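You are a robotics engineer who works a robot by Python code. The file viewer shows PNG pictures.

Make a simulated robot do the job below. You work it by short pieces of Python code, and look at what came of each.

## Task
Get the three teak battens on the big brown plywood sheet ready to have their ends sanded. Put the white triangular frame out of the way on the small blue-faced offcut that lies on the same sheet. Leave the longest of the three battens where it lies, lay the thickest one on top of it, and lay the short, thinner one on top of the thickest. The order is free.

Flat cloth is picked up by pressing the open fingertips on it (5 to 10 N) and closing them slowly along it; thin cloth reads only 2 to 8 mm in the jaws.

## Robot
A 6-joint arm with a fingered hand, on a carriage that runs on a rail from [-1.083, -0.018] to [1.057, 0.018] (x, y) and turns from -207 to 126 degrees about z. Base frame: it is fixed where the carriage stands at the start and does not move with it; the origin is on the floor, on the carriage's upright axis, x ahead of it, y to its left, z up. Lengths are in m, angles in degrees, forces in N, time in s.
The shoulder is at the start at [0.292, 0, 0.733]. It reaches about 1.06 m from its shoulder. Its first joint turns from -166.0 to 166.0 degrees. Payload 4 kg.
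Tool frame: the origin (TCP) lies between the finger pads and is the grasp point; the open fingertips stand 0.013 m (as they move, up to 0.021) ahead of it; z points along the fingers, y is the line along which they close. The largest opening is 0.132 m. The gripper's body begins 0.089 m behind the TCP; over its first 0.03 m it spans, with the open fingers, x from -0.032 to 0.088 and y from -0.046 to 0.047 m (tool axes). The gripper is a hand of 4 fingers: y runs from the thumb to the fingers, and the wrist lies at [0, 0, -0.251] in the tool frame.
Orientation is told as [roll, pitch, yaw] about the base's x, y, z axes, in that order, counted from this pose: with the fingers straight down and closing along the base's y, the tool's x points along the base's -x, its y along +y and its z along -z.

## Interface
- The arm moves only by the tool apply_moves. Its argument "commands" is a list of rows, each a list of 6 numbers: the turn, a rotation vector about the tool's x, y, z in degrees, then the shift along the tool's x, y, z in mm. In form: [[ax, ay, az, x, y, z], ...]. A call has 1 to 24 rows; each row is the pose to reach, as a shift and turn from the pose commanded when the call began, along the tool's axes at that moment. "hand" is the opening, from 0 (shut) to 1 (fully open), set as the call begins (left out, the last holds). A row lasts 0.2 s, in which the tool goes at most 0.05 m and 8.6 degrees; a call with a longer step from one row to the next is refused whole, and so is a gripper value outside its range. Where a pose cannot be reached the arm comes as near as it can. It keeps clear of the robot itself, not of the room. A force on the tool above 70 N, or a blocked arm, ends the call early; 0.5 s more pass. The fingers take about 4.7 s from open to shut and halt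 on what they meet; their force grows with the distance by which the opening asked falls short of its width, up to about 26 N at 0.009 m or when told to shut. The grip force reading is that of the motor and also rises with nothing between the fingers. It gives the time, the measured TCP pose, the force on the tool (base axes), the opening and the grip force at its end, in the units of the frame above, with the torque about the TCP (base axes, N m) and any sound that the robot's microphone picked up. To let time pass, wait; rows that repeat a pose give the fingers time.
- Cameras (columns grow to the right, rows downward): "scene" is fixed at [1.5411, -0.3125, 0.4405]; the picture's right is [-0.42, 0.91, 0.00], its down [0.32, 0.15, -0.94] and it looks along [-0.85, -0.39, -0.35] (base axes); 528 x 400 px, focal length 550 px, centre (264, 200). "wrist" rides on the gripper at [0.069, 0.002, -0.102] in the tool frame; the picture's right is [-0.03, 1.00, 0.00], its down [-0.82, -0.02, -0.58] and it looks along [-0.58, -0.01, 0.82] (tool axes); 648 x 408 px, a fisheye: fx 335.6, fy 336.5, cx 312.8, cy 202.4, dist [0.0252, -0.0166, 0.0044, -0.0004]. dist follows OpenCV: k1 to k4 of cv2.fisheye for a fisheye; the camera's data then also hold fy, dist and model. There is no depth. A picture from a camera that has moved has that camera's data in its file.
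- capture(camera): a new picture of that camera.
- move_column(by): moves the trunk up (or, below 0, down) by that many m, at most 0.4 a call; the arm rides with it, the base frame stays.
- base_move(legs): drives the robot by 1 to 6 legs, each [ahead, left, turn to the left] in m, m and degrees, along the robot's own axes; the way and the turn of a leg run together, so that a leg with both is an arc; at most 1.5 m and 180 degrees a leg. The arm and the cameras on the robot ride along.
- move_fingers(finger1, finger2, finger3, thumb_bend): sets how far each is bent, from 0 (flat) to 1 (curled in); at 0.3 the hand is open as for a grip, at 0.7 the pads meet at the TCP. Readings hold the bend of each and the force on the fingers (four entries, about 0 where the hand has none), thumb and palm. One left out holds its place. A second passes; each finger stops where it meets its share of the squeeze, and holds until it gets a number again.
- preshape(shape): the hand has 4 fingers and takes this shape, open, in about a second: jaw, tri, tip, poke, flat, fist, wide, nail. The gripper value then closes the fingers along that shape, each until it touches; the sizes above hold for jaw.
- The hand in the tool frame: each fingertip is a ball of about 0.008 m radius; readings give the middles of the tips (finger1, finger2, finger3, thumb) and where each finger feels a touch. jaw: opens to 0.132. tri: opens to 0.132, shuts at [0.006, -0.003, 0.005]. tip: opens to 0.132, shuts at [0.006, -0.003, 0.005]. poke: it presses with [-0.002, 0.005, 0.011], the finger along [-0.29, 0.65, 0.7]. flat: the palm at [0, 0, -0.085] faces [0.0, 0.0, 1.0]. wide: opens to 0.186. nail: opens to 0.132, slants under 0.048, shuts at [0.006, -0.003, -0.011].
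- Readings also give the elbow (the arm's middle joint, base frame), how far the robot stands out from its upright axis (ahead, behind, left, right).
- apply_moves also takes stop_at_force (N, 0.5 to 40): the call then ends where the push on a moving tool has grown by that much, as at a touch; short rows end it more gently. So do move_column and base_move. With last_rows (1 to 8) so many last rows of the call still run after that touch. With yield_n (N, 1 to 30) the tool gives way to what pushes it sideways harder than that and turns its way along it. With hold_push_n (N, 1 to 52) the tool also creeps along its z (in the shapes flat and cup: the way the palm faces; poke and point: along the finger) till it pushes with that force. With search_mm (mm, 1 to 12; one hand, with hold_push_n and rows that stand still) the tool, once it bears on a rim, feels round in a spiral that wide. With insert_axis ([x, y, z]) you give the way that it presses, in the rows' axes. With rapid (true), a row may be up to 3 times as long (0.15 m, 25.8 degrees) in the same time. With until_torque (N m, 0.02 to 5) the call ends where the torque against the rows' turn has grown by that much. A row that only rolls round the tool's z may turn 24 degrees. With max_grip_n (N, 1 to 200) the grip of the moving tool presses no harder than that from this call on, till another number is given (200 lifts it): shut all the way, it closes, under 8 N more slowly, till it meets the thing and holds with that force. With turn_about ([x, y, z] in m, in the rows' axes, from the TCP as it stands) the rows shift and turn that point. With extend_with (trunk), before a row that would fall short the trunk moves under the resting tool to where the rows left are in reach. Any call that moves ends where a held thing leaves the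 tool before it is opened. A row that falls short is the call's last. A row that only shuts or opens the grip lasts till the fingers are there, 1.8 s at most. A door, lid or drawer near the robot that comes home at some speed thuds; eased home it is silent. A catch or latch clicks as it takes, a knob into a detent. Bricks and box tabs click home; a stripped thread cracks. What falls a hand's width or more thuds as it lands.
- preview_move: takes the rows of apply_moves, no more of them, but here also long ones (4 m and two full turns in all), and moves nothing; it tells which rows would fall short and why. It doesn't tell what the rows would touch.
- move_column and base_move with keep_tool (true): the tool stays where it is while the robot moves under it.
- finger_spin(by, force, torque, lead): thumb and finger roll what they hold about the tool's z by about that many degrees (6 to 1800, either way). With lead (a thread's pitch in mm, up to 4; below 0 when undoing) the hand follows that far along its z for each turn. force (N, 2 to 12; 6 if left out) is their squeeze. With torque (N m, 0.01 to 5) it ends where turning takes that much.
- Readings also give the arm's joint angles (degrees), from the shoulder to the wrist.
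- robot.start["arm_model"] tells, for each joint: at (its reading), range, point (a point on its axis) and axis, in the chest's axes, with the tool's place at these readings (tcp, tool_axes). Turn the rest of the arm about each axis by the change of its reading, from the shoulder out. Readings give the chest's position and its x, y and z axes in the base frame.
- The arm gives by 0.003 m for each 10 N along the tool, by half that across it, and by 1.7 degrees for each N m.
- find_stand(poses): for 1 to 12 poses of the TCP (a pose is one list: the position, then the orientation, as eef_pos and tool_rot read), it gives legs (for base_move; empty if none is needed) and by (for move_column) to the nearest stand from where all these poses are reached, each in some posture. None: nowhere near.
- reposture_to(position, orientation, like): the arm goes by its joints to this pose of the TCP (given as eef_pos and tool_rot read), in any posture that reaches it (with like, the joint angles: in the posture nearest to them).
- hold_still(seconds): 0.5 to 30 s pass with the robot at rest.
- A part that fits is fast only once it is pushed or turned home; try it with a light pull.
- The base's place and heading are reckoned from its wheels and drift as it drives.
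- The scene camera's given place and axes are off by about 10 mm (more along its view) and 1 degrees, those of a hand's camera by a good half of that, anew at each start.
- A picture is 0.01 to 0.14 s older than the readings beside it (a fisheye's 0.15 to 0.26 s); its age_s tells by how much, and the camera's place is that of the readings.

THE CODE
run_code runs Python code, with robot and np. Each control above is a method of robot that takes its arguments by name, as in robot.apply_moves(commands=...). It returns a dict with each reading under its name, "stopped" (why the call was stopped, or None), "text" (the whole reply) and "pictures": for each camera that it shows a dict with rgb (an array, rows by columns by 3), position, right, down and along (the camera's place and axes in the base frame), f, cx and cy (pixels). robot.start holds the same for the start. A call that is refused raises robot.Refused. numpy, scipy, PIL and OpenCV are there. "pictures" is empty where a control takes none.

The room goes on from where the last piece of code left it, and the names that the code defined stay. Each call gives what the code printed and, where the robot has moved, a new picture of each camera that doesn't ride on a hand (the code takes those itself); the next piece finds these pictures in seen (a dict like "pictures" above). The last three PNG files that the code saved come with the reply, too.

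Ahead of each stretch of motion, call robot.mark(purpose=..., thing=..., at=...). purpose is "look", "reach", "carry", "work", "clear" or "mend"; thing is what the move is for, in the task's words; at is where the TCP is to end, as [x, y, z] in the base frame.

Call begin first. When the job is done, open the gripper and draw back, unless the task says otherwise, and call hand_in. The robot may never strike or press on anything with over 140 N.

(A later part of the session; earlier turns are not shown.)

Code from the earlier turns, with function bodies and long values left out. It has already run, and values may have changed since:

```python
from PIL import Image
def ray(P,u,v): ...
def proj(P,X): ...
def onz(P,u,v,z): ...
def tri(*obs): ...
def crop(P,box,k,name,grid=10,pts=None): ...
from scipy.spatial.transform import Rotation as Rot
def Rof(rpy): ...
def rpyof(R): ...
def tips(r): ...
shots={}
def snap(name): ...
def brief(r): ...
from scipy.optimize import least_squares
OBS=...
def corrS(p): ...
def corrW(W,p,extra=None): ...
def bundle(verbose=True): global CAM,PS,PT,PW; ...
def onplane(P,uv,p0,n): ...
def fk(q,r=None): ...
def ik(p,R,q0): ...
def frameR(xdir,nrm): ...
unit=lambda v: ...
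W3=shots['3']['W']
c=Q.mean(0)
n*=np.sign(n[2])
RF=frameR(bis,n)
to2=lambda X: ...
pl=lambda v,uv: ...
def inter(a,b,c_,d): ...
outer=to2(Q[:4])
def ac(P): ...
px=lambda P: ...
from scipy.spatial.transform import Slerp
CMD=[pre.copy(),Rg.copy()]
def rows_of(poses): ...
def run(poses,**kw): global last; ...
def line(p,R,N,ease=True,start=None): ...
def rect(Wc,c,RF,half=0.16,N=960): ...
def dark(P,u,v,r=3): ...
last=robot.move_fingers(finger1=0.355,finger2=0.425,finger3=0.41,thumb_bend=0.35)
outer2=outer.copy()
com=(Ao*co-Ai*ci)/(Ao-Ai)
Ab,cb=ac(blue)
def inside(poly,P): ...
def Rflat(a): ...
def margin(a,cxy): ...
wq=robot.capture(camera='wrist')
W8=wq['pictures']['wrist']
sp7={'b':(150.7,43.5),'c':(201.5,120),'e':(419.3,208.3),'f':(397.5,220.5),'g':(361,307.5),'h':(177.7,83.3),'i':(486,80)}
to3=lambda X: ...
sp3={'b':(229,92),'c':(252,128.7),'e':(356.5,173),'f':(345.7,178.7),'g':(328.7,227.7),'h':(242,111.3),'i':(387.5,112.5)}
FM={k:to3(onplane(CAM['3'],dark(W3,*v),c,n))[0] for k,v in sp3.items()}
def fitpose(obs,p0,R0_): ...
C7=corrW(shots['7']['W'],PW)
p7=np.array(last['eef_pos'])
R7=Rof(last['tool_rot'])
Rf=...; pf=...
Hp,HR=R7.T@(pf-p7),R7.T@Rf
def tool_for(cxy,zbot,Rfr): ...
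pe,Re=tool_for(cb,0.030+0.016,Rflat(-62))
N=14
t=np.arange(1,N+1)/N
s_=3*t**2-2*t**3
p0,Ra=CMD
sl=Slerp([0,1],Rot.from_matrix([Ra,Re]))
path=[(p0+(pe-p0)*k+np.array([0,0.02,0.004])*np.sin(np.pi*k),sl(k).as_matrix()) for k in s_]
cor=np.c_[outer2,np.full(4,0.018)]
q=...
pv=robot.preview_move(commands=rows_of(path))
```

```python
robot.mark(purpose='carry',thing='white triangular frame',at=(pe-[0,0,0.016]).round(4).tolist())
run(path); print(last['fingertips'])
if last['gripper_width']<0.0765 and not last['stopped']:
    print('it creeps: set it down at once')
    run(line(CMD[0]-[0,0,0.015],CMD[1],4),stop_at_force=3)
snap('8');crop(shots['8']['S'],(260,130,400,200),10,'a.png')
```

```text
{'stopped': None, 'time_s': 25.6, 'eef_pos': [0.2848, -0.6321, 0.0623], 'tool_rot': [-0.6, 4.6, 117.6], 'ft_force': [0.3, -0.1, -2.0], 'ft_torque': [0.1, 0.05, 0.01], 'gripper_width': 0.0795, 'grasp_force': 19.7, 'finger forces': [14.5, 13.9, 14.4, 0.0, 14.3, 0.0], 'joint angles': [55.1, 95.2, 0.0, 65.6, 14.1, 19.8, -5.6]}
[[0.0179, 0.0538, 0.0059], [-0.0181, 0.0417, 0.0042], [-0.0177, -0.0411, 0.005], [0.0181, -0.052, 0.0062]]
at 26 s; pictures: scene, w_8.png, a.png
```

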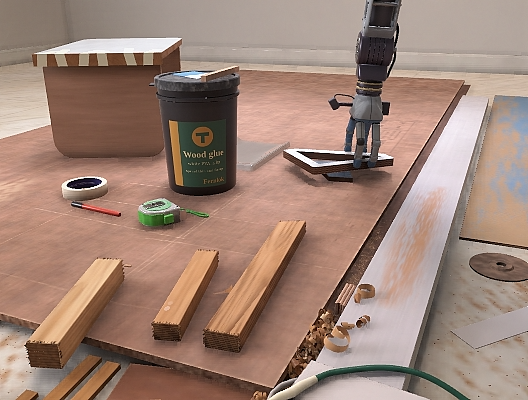

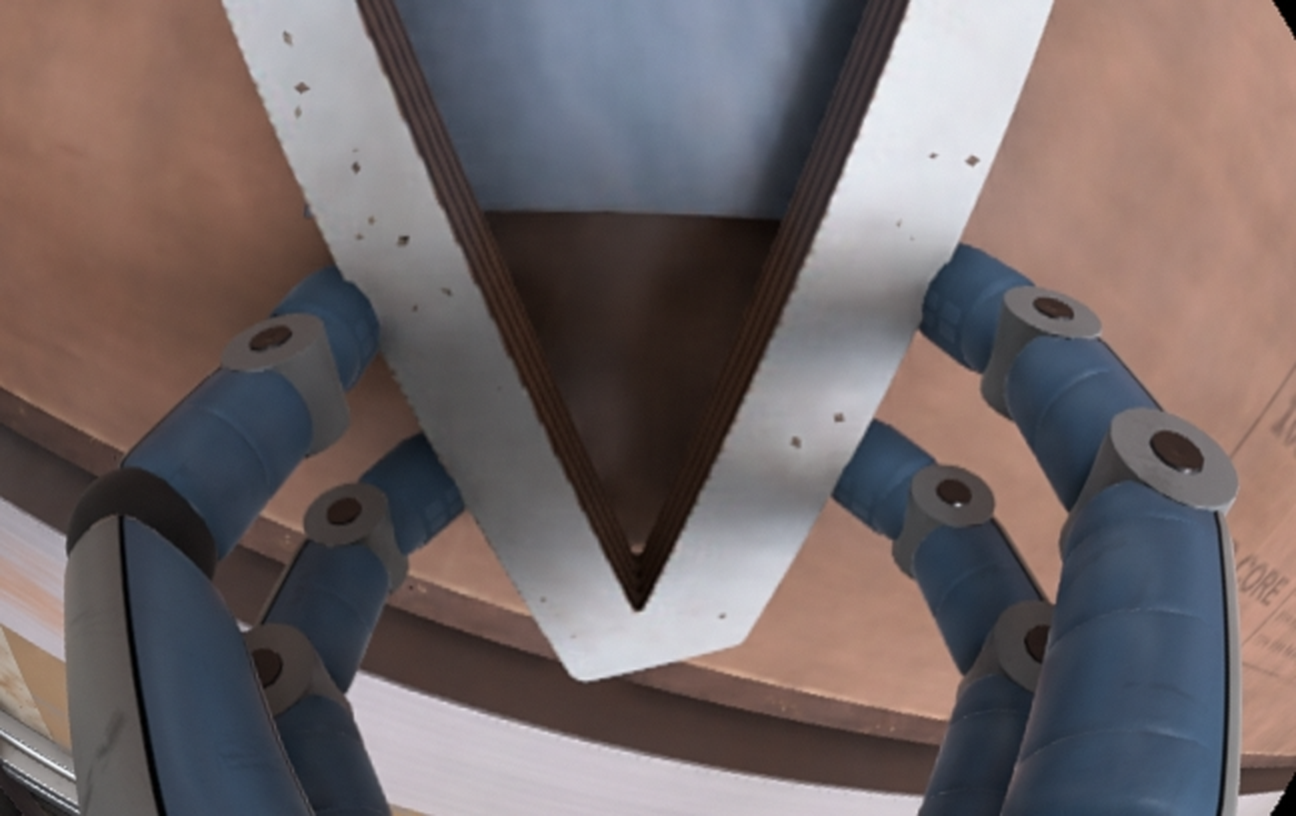

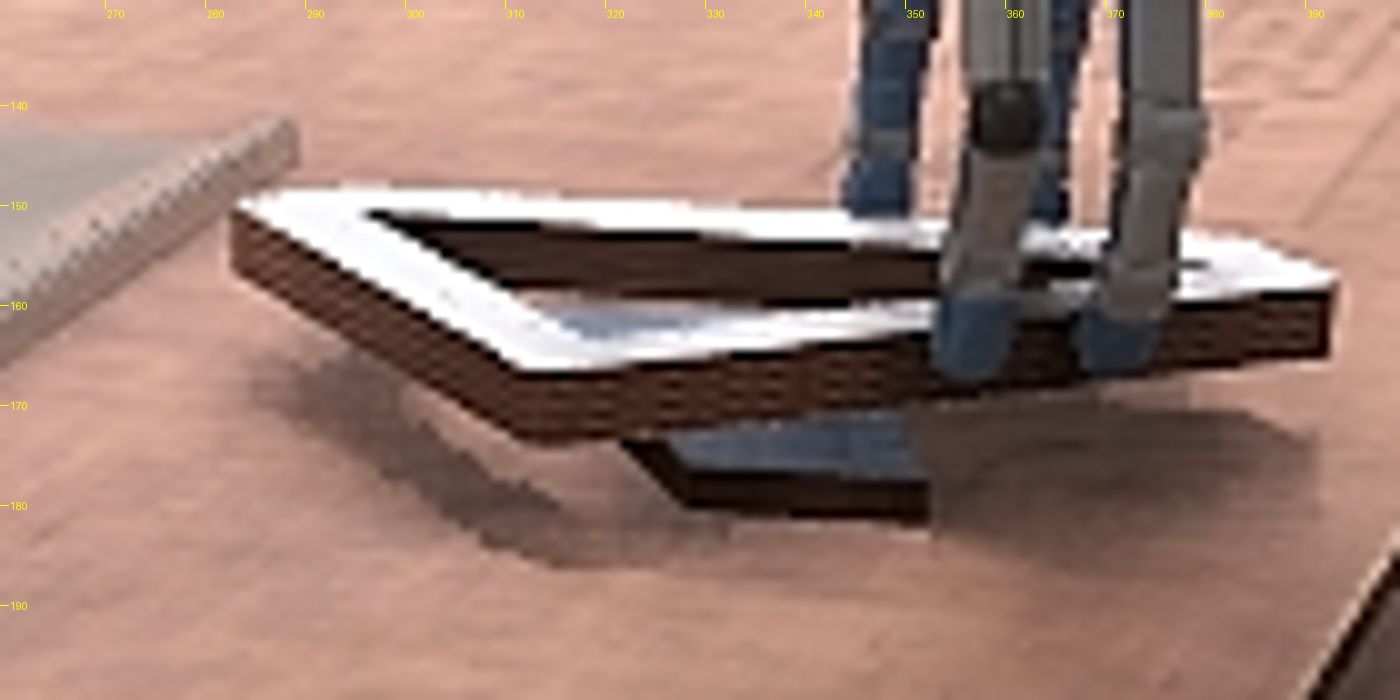

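```python
C8=corrW(shots['8']['W'],PW); print([onz(C8,*uv,0.030) for uv in((152,106),(243,105),(390,109))])
run(line(CMD[0]-[0,0,0.019],CMD[1],7),stop_at_force=3); print(last['fingertips'])
snap('9');crop(shots['9']['S'],(260,130,400,200),10,'a.png')
```

```text
[array([ 0.3622, -0.6253,  0.03  ]), array([ 0.3251, -0.641 ,  0.03  ]), array([ 0.2715, -0.6653,  0.03  ])]
{'stopped': "stopped in row 6: the force on the tool changed by as much as was asked; the commanded pose now lies on the row's line, as far along as the tool got", 'time_s': 27.3, 'eef_pos': [0.2852, -0.6309, 0.0516], 'tool_rot': [-0.6, 4.7, 117.6], 'ft_force': [-0.5, 0.5, -2.0], 'ft_torque': [0.09, 0.09, 0.04], 'gripper_width': 0.0793, 'grasp_force': 19.9, 'finger forces': [15.0, 13.9, 14.8, 0.1, 14.5, 0.0], 'joint angles': [55.3, 96.7, 0.0, 63.9, 14.2, 20.0, -5.8]}
[[0.0179, 0.0538, 0.0059], [-0.0181, 0.0417, 0.0042], [-0.0177, -0.0411, 0.005], [0.0181, -0.052, 0.0062]]
at 27 s; pictures: scene, w_9.png, a.png
```

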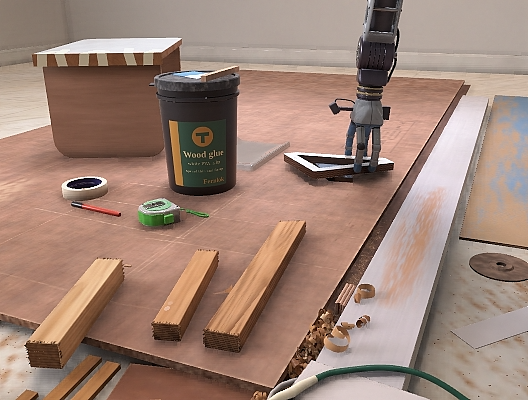

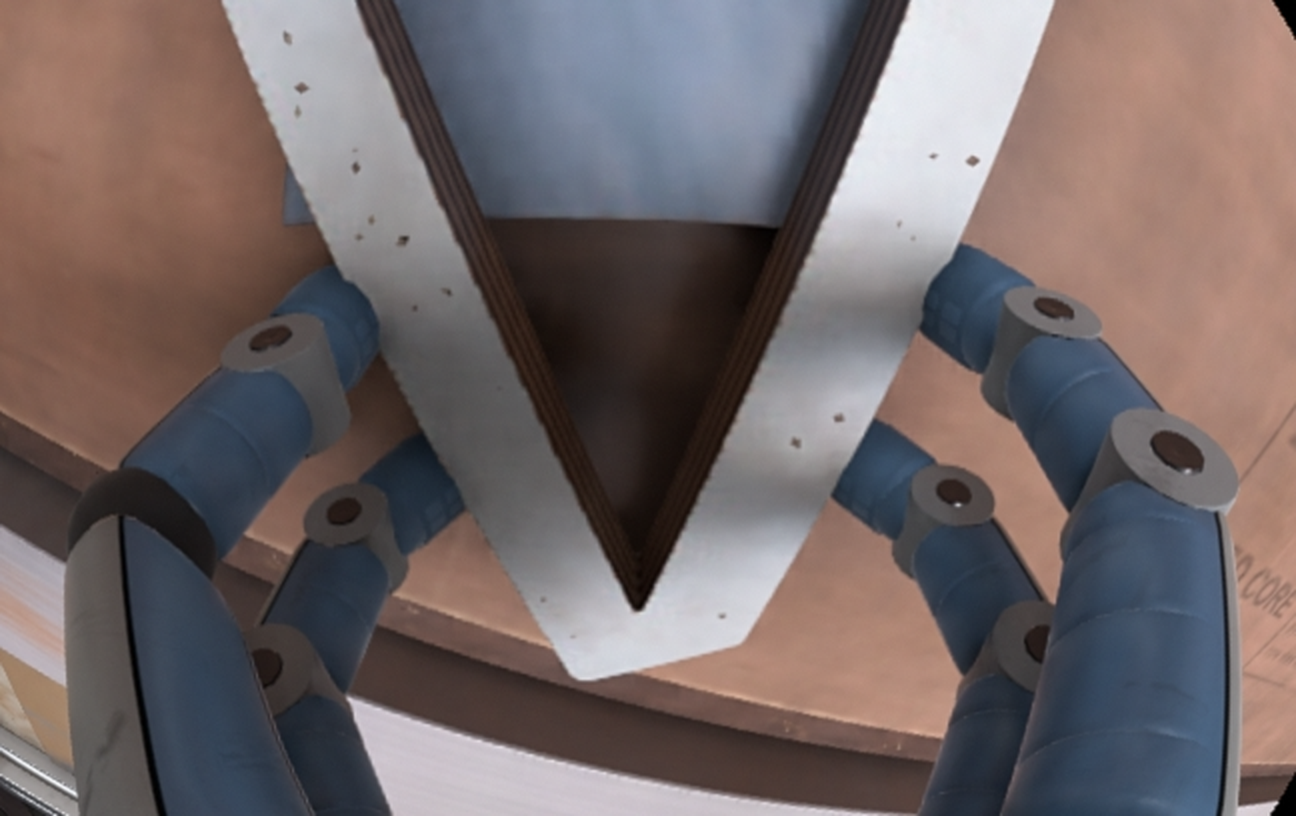

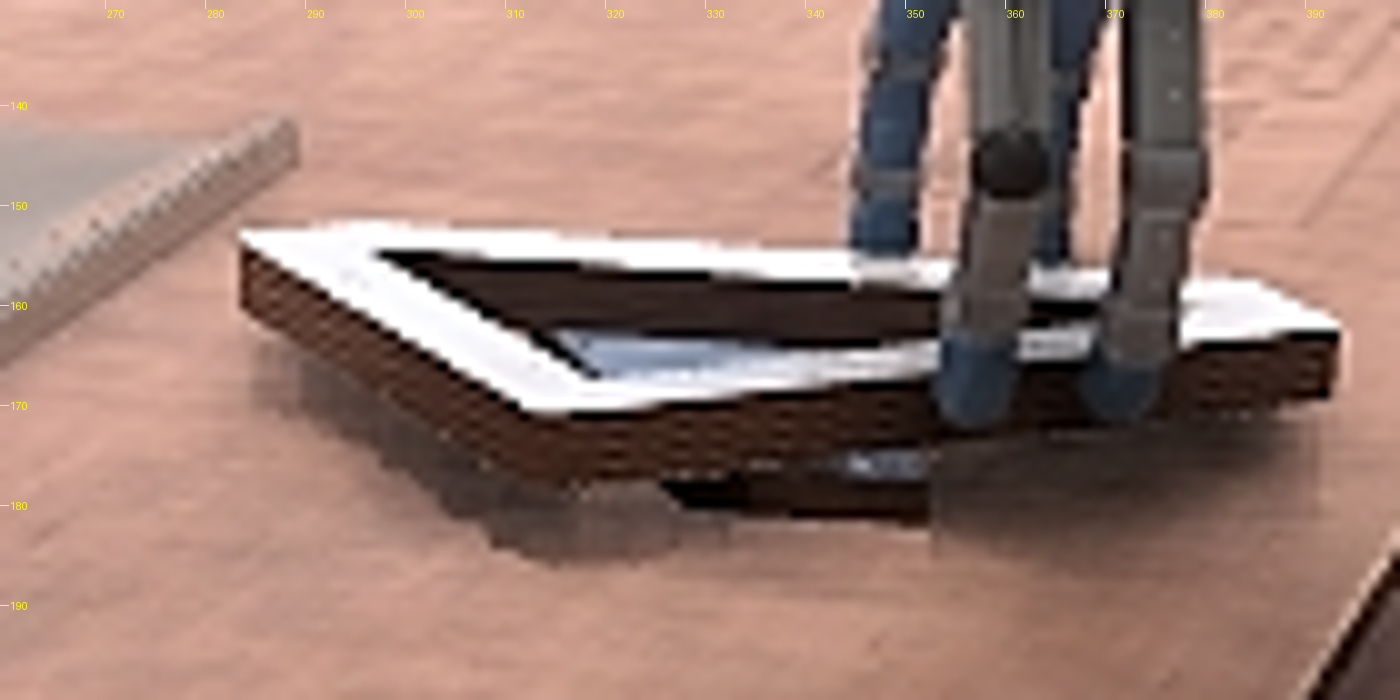

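```python
robot.mark(purpose='clear',thing='white triangular frame',at=(CMD[0]+[0.01,0,0.07]).round(4).tolist())
pd=CMD[0]-[0,0,0.0012]
run([(pd,CMD[1])]*4,hand=0.82); print(last['fingertips'])
snap('10'); S10=shots['10']['S']
crop(S10,(260,130,400,200),10,'a.png')
B=dict(thick=[PT['thickNL'],PT['thickNR'],onz(CAM['S'],121,259,0.0528),onz(CAM['S'],96,258,0.0528)],
 short=[PT[k] for k in('shortNL','shortNR','shortFR','shortFL')],long=[PT[k] for k in('longNL','longNR','longFR','longFL')])
for k,v in B.items():
    v=np.array(v);B[k]=v; a=[np.degrees(np.arctan2(*(v[i]-v[j])[1::-1])) for i,j in((0,3),(1,2))]
    print(k,v.mean(0),a,np.linalg.norm(v[0]-v[3]),np.linalg.norm(v[1]-v[2]),np.linalg.norm(v[0]-v[1]),np.linalg.norm(v[2]-v[3]))
crop(S10,(10,210,320,385),5,'b.png',20,pts=proj(CAM['S'],np.concatenate(list(B.values()))))
```

```text
{'stopped': None, 'time_s': 28.5, 'eef_pos': [0.2846, -0.6313, 0.051], 'tool_rot': [-0.6, 4.7, 117.6], 'ft_force': [0.6, -0.9, 0.2], 'ft_torque': [-0.01, -0.03, -0.03], 'gripper_width': 0.1017, 'grasp_force': 0.1, 'finger forces': [0.0, 0.1, 0.0, 0.1, 0.0, 0.1], 'joint angles': [55.3, 96.9, 0.0, 63.5, 14.1, 20.1, -5.7]}
[[0.0189, 0.0688, 0.0065], [-0.0181, 0.059, 0.0065], [-0.0184, -0.0592, 0.0065], [0.0185, -0.0632, 0.0052]]
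thick [ 1.0554 -0.8062  0.0526] [np.float64(19.150677109043645), np.float64(18.77589165289356)] 0.21685265746330926 0.21561120015257013 0.03823292481271014 0.03963581329053262
short [ 0.9513 -0.6995  0.0422] [np.float64(15.341358669614152), np.float64(15.842676354503528)] 0.2100126301300888 0.2128026810607108 0.035420496135966435 0.03365187822135759
long [ 0.8595 -0.6236  0.043 ] [np.float64(8.233734781141912), np.float64(8.17946841996278)] 0.3542675603423849 0.3715577117686795 0.04598687733299136 0.04937678860837961
at 29 s; pictures: scene, w_10.png, a.png, b.png
```

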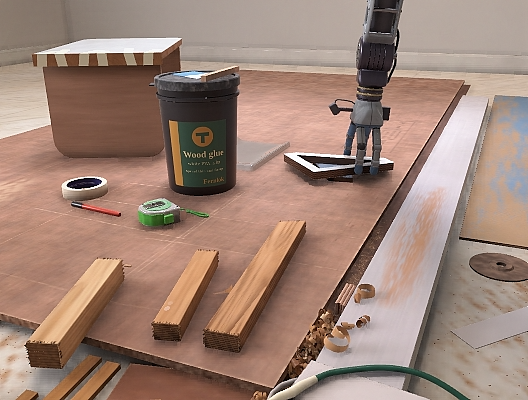

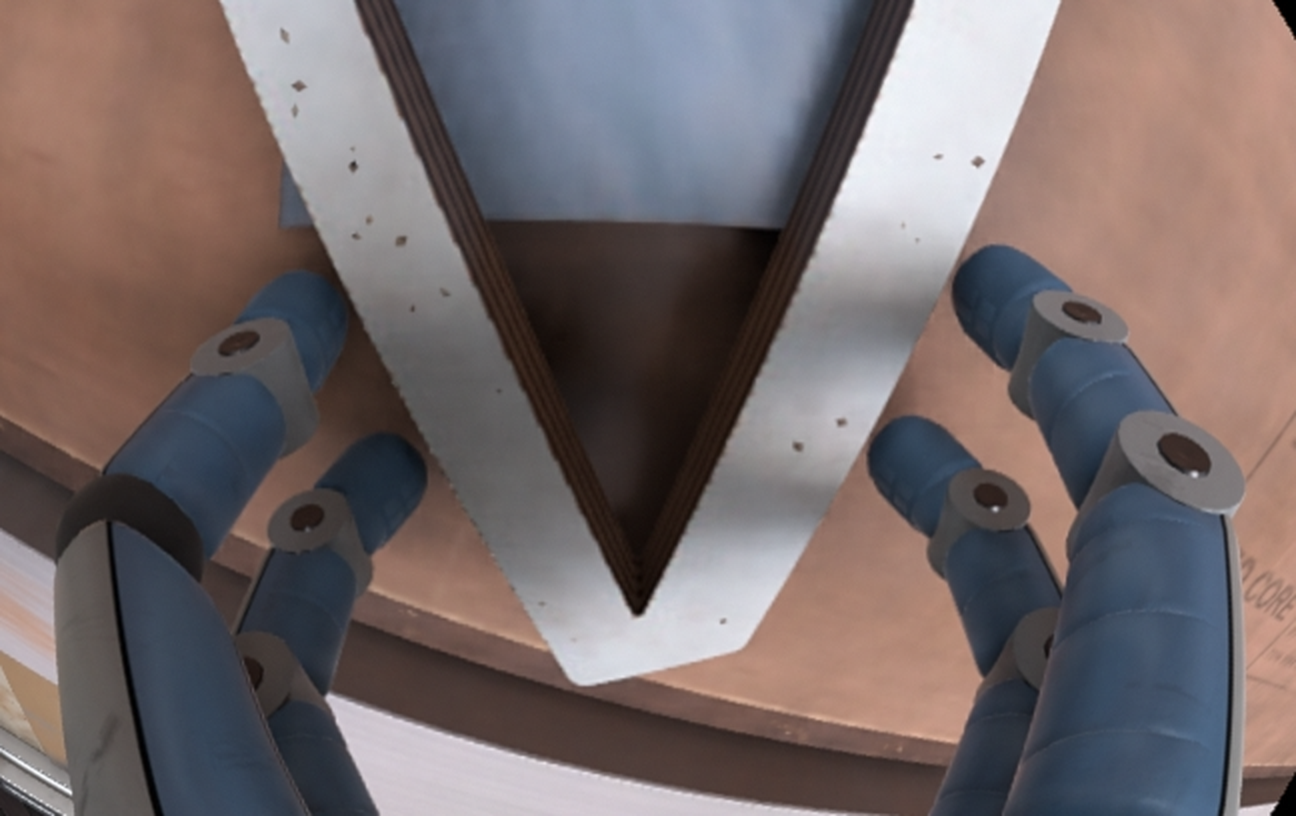

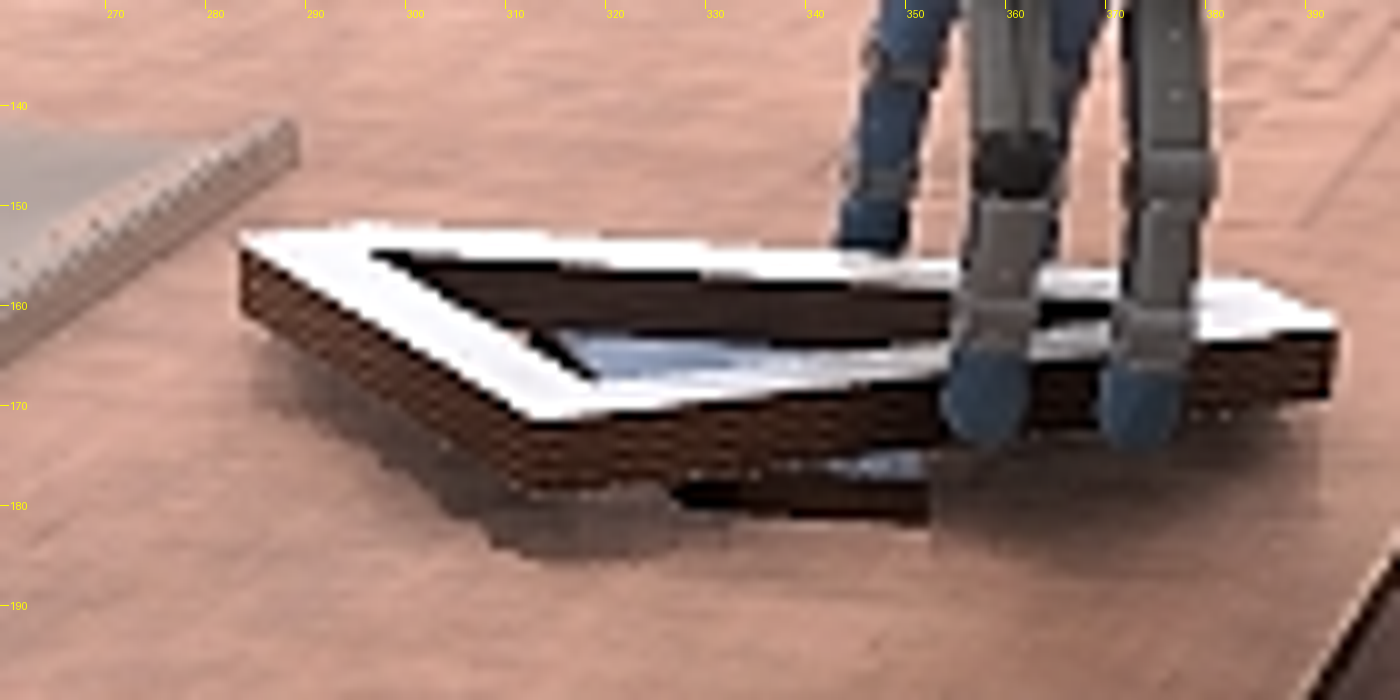

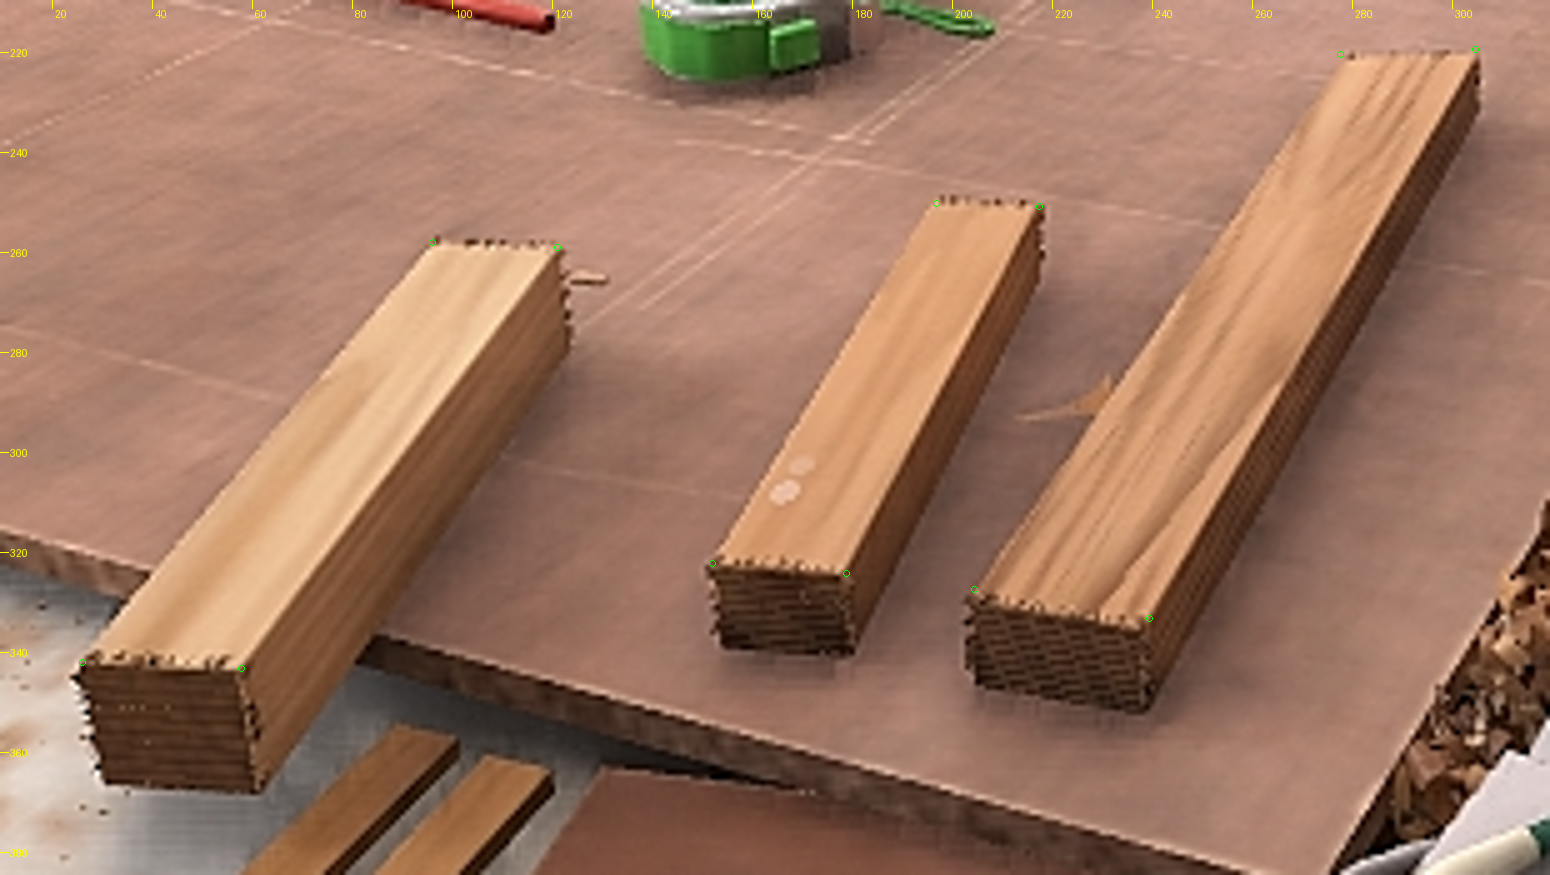

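```python
def bez(ctrl,N,ramp=0.2):
    ctrl=np.array(ctrl,float); from scipy.special import comb
    u=np.linspace(0,1,800)[:,None]; m=len(ctrl)-1
    P=sum(comb(m,i)*u**i*(1-u)**(m-i)*ctrl[i] for i in range(m+1))
    d=np.r_[0,np.cumsum(np.linalg.norm(np.diff(P,axis=0),axis=1))]
    t=(np.arange(N)+.5)/N; v=np.minimum(1,np.minimum(t,1-t)/ramp+0.1); s=np.cumsum(v)/v.sum()
    return np.stack([np.interp(s*d[-1],d,P[:,i]) for i in range(3)],1),np.clip(s,0,1)
def check(path):
    q=last['joint angles']; pp,RR=CMD; ms=ma=0
    for p,R in path:
        ms=max(ms,np.linalg.norm(p-pp)); ma=max(ma,np.degrees(Rot.from_matrix(RR.T@R).magnitude())); pp,RR=p,R
    pv=robot.preview_move(commands=rows_of(path))['text']; print('max step',round(ms,4),round(ma,1),pv)
    return ms<0.05 and ma<8.6 and pv.startswith('every row')
up=CMD[0]+[0.006,0.004,0.055]
run(line(up,Rflat(-62),3))
pT=np.r_[B['thick'].mean(0)[:2],0.15]; RT=Rflat(19)
Pp,s_=bez([CMD[0],CMD[0]+[0.12,-0.02,0.08],pT+[-0.25,0.03,0.04],pT],21,0.17)
path=[(p,Rflat(-62+81*k)) for p,k in zip(Pp,s_)]
if check(path):
    robot.mark(purpose='reach',thing='thickest batten',at=[1.055,-0.806,0.039])
    run(path,hand=0.56); snap('11')
```

```text
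{'stopped': None, 'time_s': 29.6, 'eef_pos': [0.2907, -0.6269, 0.1051], 'tool_rot': [0.0, 0.1, 118.2], 'ft_force': [-0.2, 0.7, 0.6], 'ft_torque': [0.0, -0.01, -0.01], 'gripper_width': 0.11, 'grasp_force': 0.0, 'finger forces': [0.0, 0.0, 0.0, 0.1, 0.0, 0.0], 'joint angles': [53.2, 88.3, 0.0, 74.6, 0.7, 17.1, 8.5]}
max step 0.0439 4.5 every row is in reach
fingertips at the last pose, as now bent (base frame): [[1.094, -0.859, 0.145], [1.06, -0.87, 0.145], [1.019, -0.753, 0.145], [1.053, -0.741, 0.145]]
{'stopped': None, 'time_s': 34.3, 'eef_pos': [1.0551, -0.8051, 0.1496], 'tool_rot': [0.1, -0.2, -161.1], 'ft_force': [1.0, -0.8, 0.3], 'ft_torque': [-0.02, -0.02, -0.02], 'gripper_width': 0.0747, 'grasp_force': 0.1, 'finger forces': [0.0, 0.1, 0.0, 0.0, 0.1, 0.0], 'joint angles': [-30.0, 84.7, 0.0, 72.4, -0.6, 22.8, 12.1]}
at 34 s; pictures: scene, w_11.png
```

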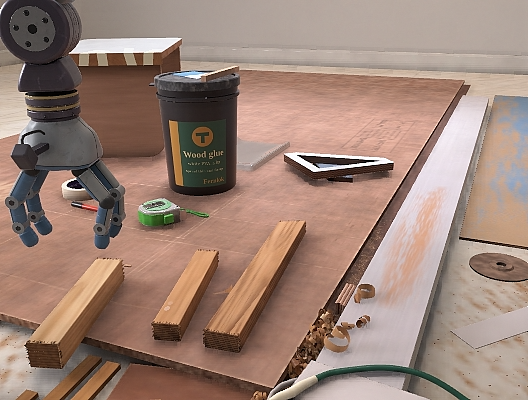

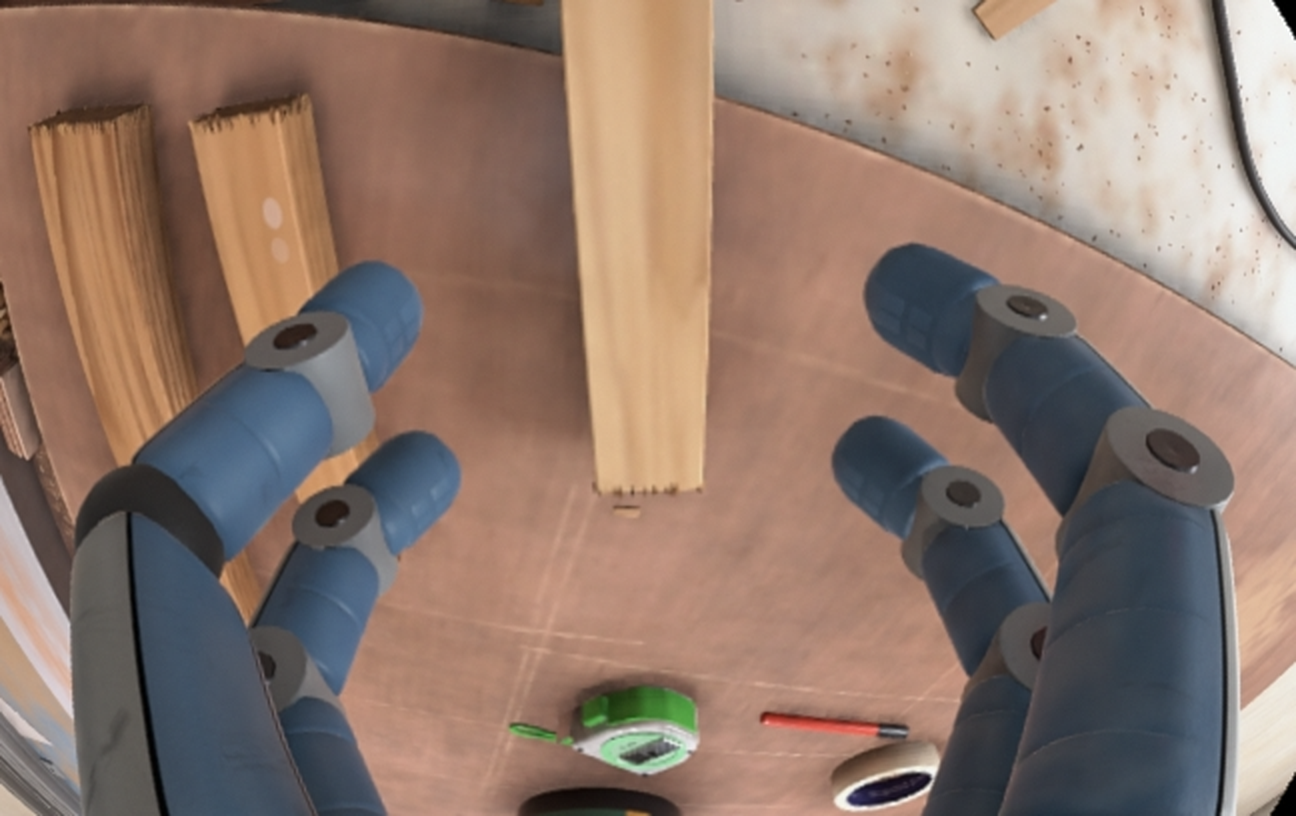

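```python
snap('11');C11=corrW(shots['11']['W'],PW)
crop(C11,(0,0,380,270),4,'a.png',20,pts=proj(C11,np.concatenate(list(B.values())+[[PT['spot']]])))
for uv in((281.5,5),(356.5,5),(289,130),(355,130),(298,246.5),(351,245)):
    X=onz(C11,*uv,0.053); print(uv,X,RT.T@(X-pT))
print(tri((C11,(135.7,106)),(CAM['S'],OBS['spot']['S'])),PT['spot'])
```

```text
(281.5, 5) [ 1.1036 -0.7691  0.053 ] [ 0.0576 -0.0194  0.097 ]
(356.5, 5) [ 1.1155 -0.8073  0.053 ] [0.0565 0.0206 0.097 ]
(289, 130) [ 1.0327 -0.7929  0.053 ] [-0.0171 -0.02    0.097 ]
(355, 130) [ 1.0446 -0.8317  0.053 ] [-0.0185  0.0205  0.097 ]
(298, 246.5) [ 0.9414 -0.824   0.053 ] [-0.1136 -0.0203  0.097 ]
(351, 245) [ 0.9545 -0.863   0.053 ] [-0.1139  0.0209  0.097 ]
(array([ 1.0217, -0.6894,  0.0438]), [0.0014760008452676123, 0.0014760008452674581]) [ 1.0226 -0.6901  0.0425]
at 34 s; pictures: w_11.png, a.png
```

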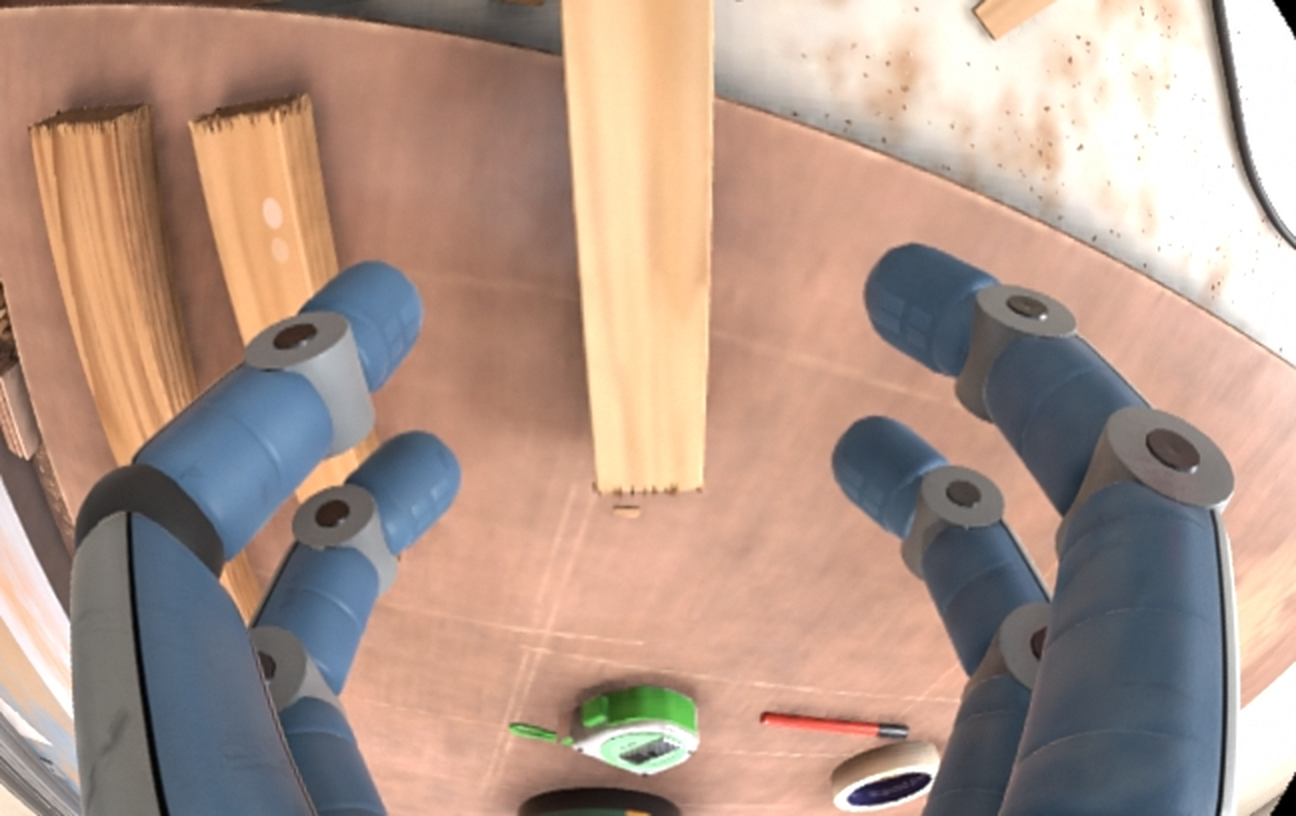

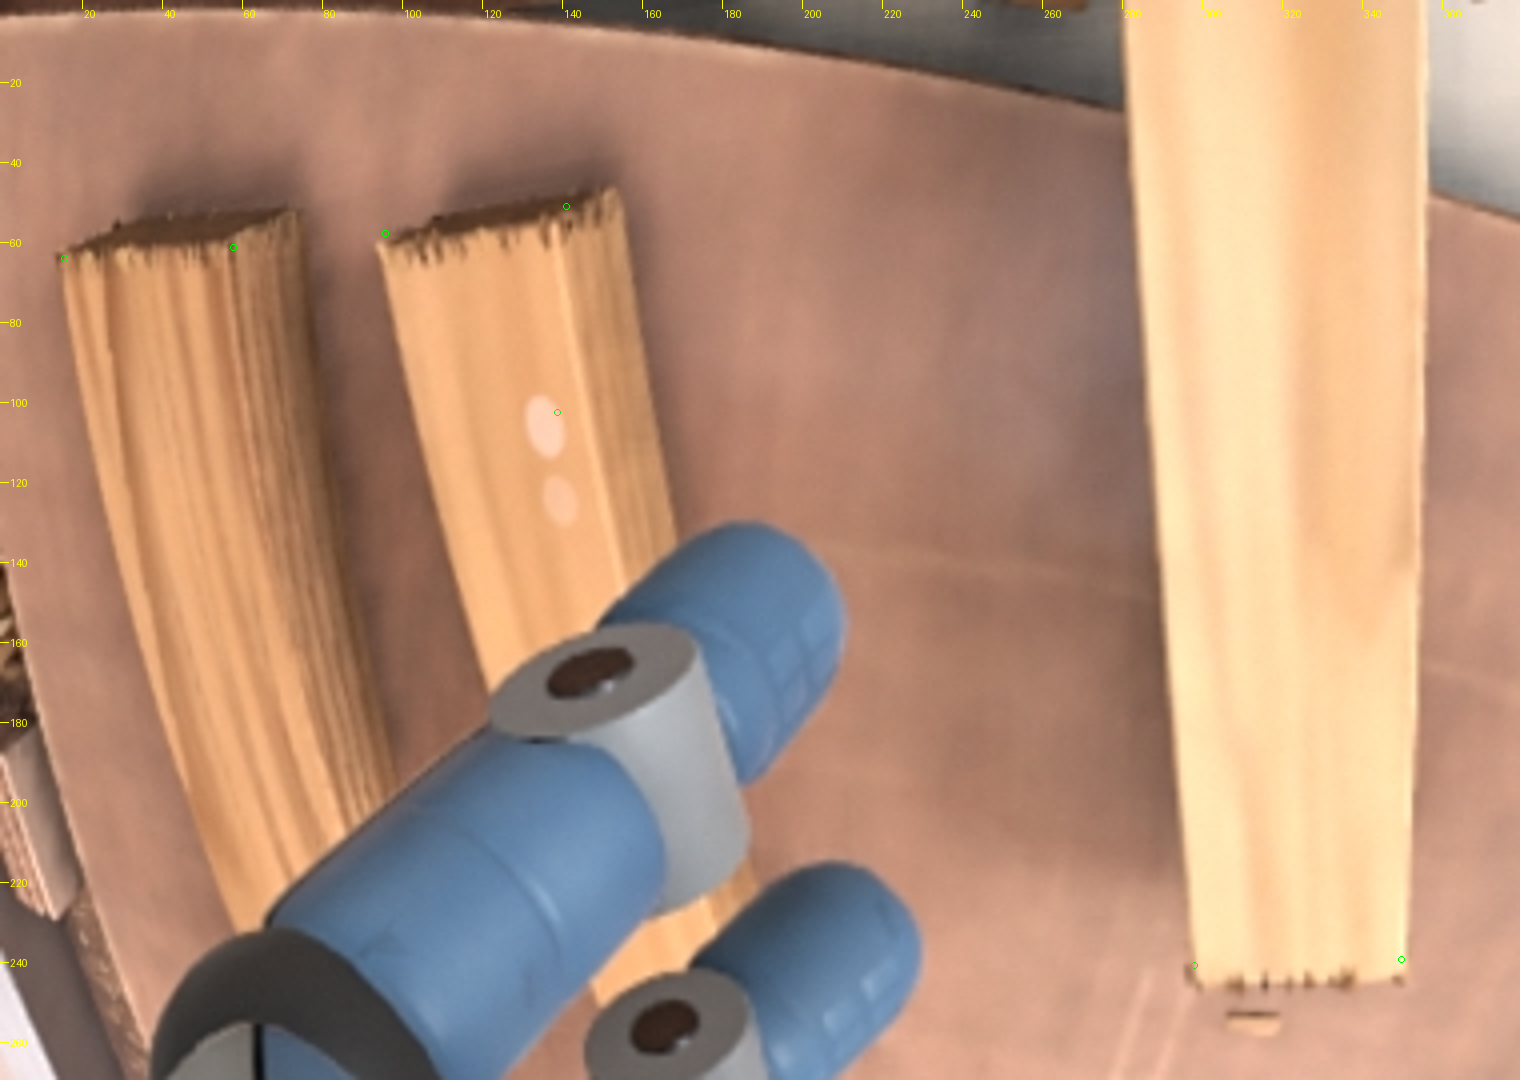

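```python
gT=pT+RT@np.array([-0.003,0.0004,0]); gT[2]=0.041
robot.mark(purpose='reach',thing='thickest batten',at=gT.round(4).tolist())
run(line(gT,RT,6),hand=0.47)
if not last['stopped']:
    run([tuple(CMD)]*3,hand=0.0,max_grip_n=20); print(last['fingertips'],last.get('touch'))
snap('12');
```

```text
{'stopped': None, 'time_s': 35.9, 'eef_pos': [1.0527, -0.8076, 0.0422], 'tool_rot': [0.1, -0.2, -161.1], 'ft_force': [-0.7, -0.2, -0.4], 'ft_torque': [0.0, -0.01, 0.05], 'gripper_width': 0.0617, 'grasp_force': 0.1, 'finger forces': [0.0, 0.0, 0.0, 0.1, 0.0, 0.0], 'joint angles': [-29.7, 100.7, 0.0, 53.3, -0.4, 25.9, 11.7]}
{'stopped': None, 'time_s': 37.8, 'eef_pos': [1.0524, -0.8079, 0.0419], 'tool_rot': [0.1, -0.1, -161.1], 'ft_force': [0.2, 0.9, -0.9], 'ft_torque': [0.03, -0.02, 0.01], 'gripper_width': 0.036, 'grasp_force': 20.2, 'finger forces': [17.4, 17.4, 16.8, 0.0, 18.2, 0.0], 'joint angles': [-29.7, 100.8, 0.0, 53.3, -0.4, 25.8, 11.7]}
[[0.0186, 0.0251, 0.0053], [-0.0181, 0.0247, 0.0049], [-0.0182, -0.0241, 0.0051], [0.017, -0.0234, 0.0042]] [[0.0176, 0.021, 0.0052], [-0.0182, 0.0206, 0.0043], [-0.0178, -0.0198, 0.005], [0.0186, -0.0195, 0.0034]]
at 38 s; pictures: scene, w_12.png
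```

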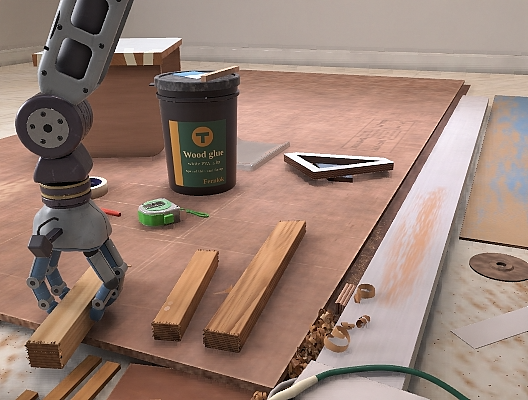

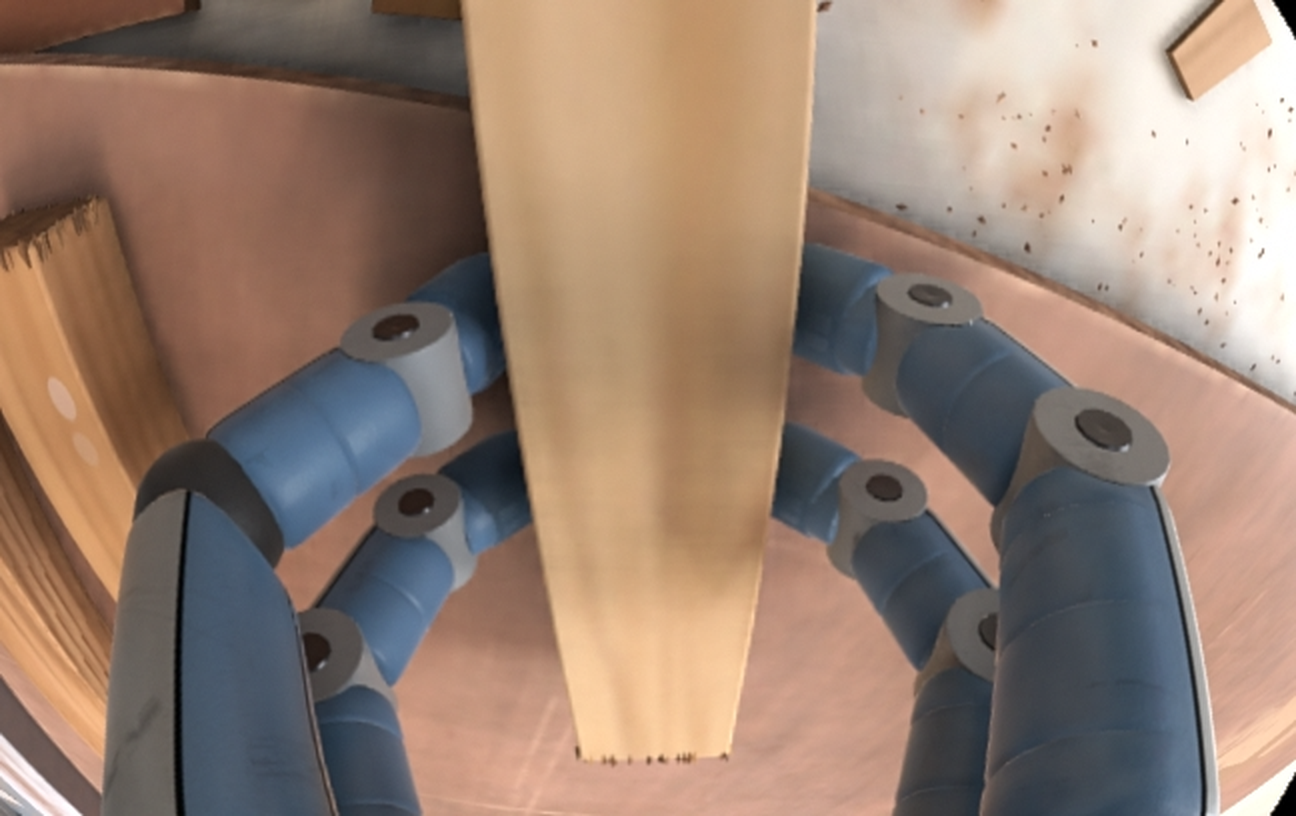

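```python
Lg=np.array([onz(CAM['S'],*uv,0.0432) for uv in((203,329.5),(238.3,335),(304.3,220.3),(277.8,221))]); print(Lg,Lg.mean(0))
RL=Rflat(8.2); cL=Lg.mean(0)
for uv in((15,64),(30,150),(57,232),(55,62),(66,150),(88,204)): print(uv,RL.T@(onz(C11,*uv,0.044)-cL))
for uv in((220,50),(333,152),(378,58),(318,3)): print(uv,RL.T@(onz(C7,*uv,0.044)-cL))
pL=np.r_[cL[:2],0.067]
Pp,s_=bez([CMD[0],CMD[0]+[0,0,0.11],pL+[0.03,-0.03,0.075],pL+[0,0,0.018]],12,0.3)
path=[(p,Rflat(19-10.8*np.clip((k-0.1)/0.85,0,1))) for p,k in zip(Pp,s_)]; print(Pp)
if check(path):
    robot.mark(purpose='carry',thing='thickest batten',at=pL.round(4).tolist())
    run(path); snap('13'); crop(shots['13']['S'],(160,150,360,360),5,'a.png',20)
```

```text
[[ 1.047  -0.6197  0.0432]
 [ 1.0398 -0.5745  0.0432]
 [ 0.6724 -0.6267  0.0432]
 [ 0.6945 -0.6697  0.0432]] [ 0.8634 -0.6226  0.0432]
(15, 64) [ 0.1779 -0.0227 -0.0008]
(30, 150) [ 0.1035 -0.0251 -0.0008]
(57, 232) [ 0.0136 -0.0244 -0.0008]
(55, 62) [ 0.1772  0.0212 -0.0008]
(66, 150) [ 0.1065  0.0178 -0.0008]
(88, 204) [ 0.0554  0.0273 -0.0008]
(220, 50) [-0.1144 -0.0242 -0.0008]
(333, 152) [-0.1902 -0.0237 -0.0008]
(378, 58) [-0.1739  0.024  -0.0008]
(318, 3) [-0.1385  0.024  -0.0008]
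[[ 1.0524 -0.8073  0.0493]
 [ 1.0493 -0.8043  0.0668]
 [ 1.0385 -0.7938  0.0898]
 [ 1.018  -0.7738  0.1095]
 [ 0.9943 -0.7507  0.1206]
 [ 0.9696 -0.7266  0.1256]
 [ 0.9446 -0.7023  0.1259]
 [ 0.9198 -0.678   0.122 ]
 [ 0.8956 -0.6544  0.1134]
 [ 0.8776 -0.6367  0.102 ]
 [ 0.8674 -0.6265  0.0912]
 [ 0.8634 -0.6226  0.085 ]]
max step 0.0349 1.4 every row is in reach
fingertips at the last pose, as now bent (base frame): [[0.886, -0.645, 0.081], [0.85, -0.65, 0.081], [0.843, -0.601, 0.081], [0.878, -0.596, 0.082]]
{'stopped': None, 'time_s': 40.6, 'eef_pos': [0.8661, -0.6235, 0.0873], 'tool_rot': [-0.3, 0.0, -171.5], 'ft_force': [0.1, 0.3, -2.5], 'ft_torque': [-0.01, -0.01, 0.0], 'gripper_width': 0.0358, 'grasp_force': 20.0, 'finger forces': [17.4, 17.5, 16.9, 0.0, 18.0, 0.0], 'joint angles': [-18.5, 87.5, 0.0, 107.9, -0.4, -15.1, 11.0]}
at 41 s; pictures: scene, w_13.png, a.png
```

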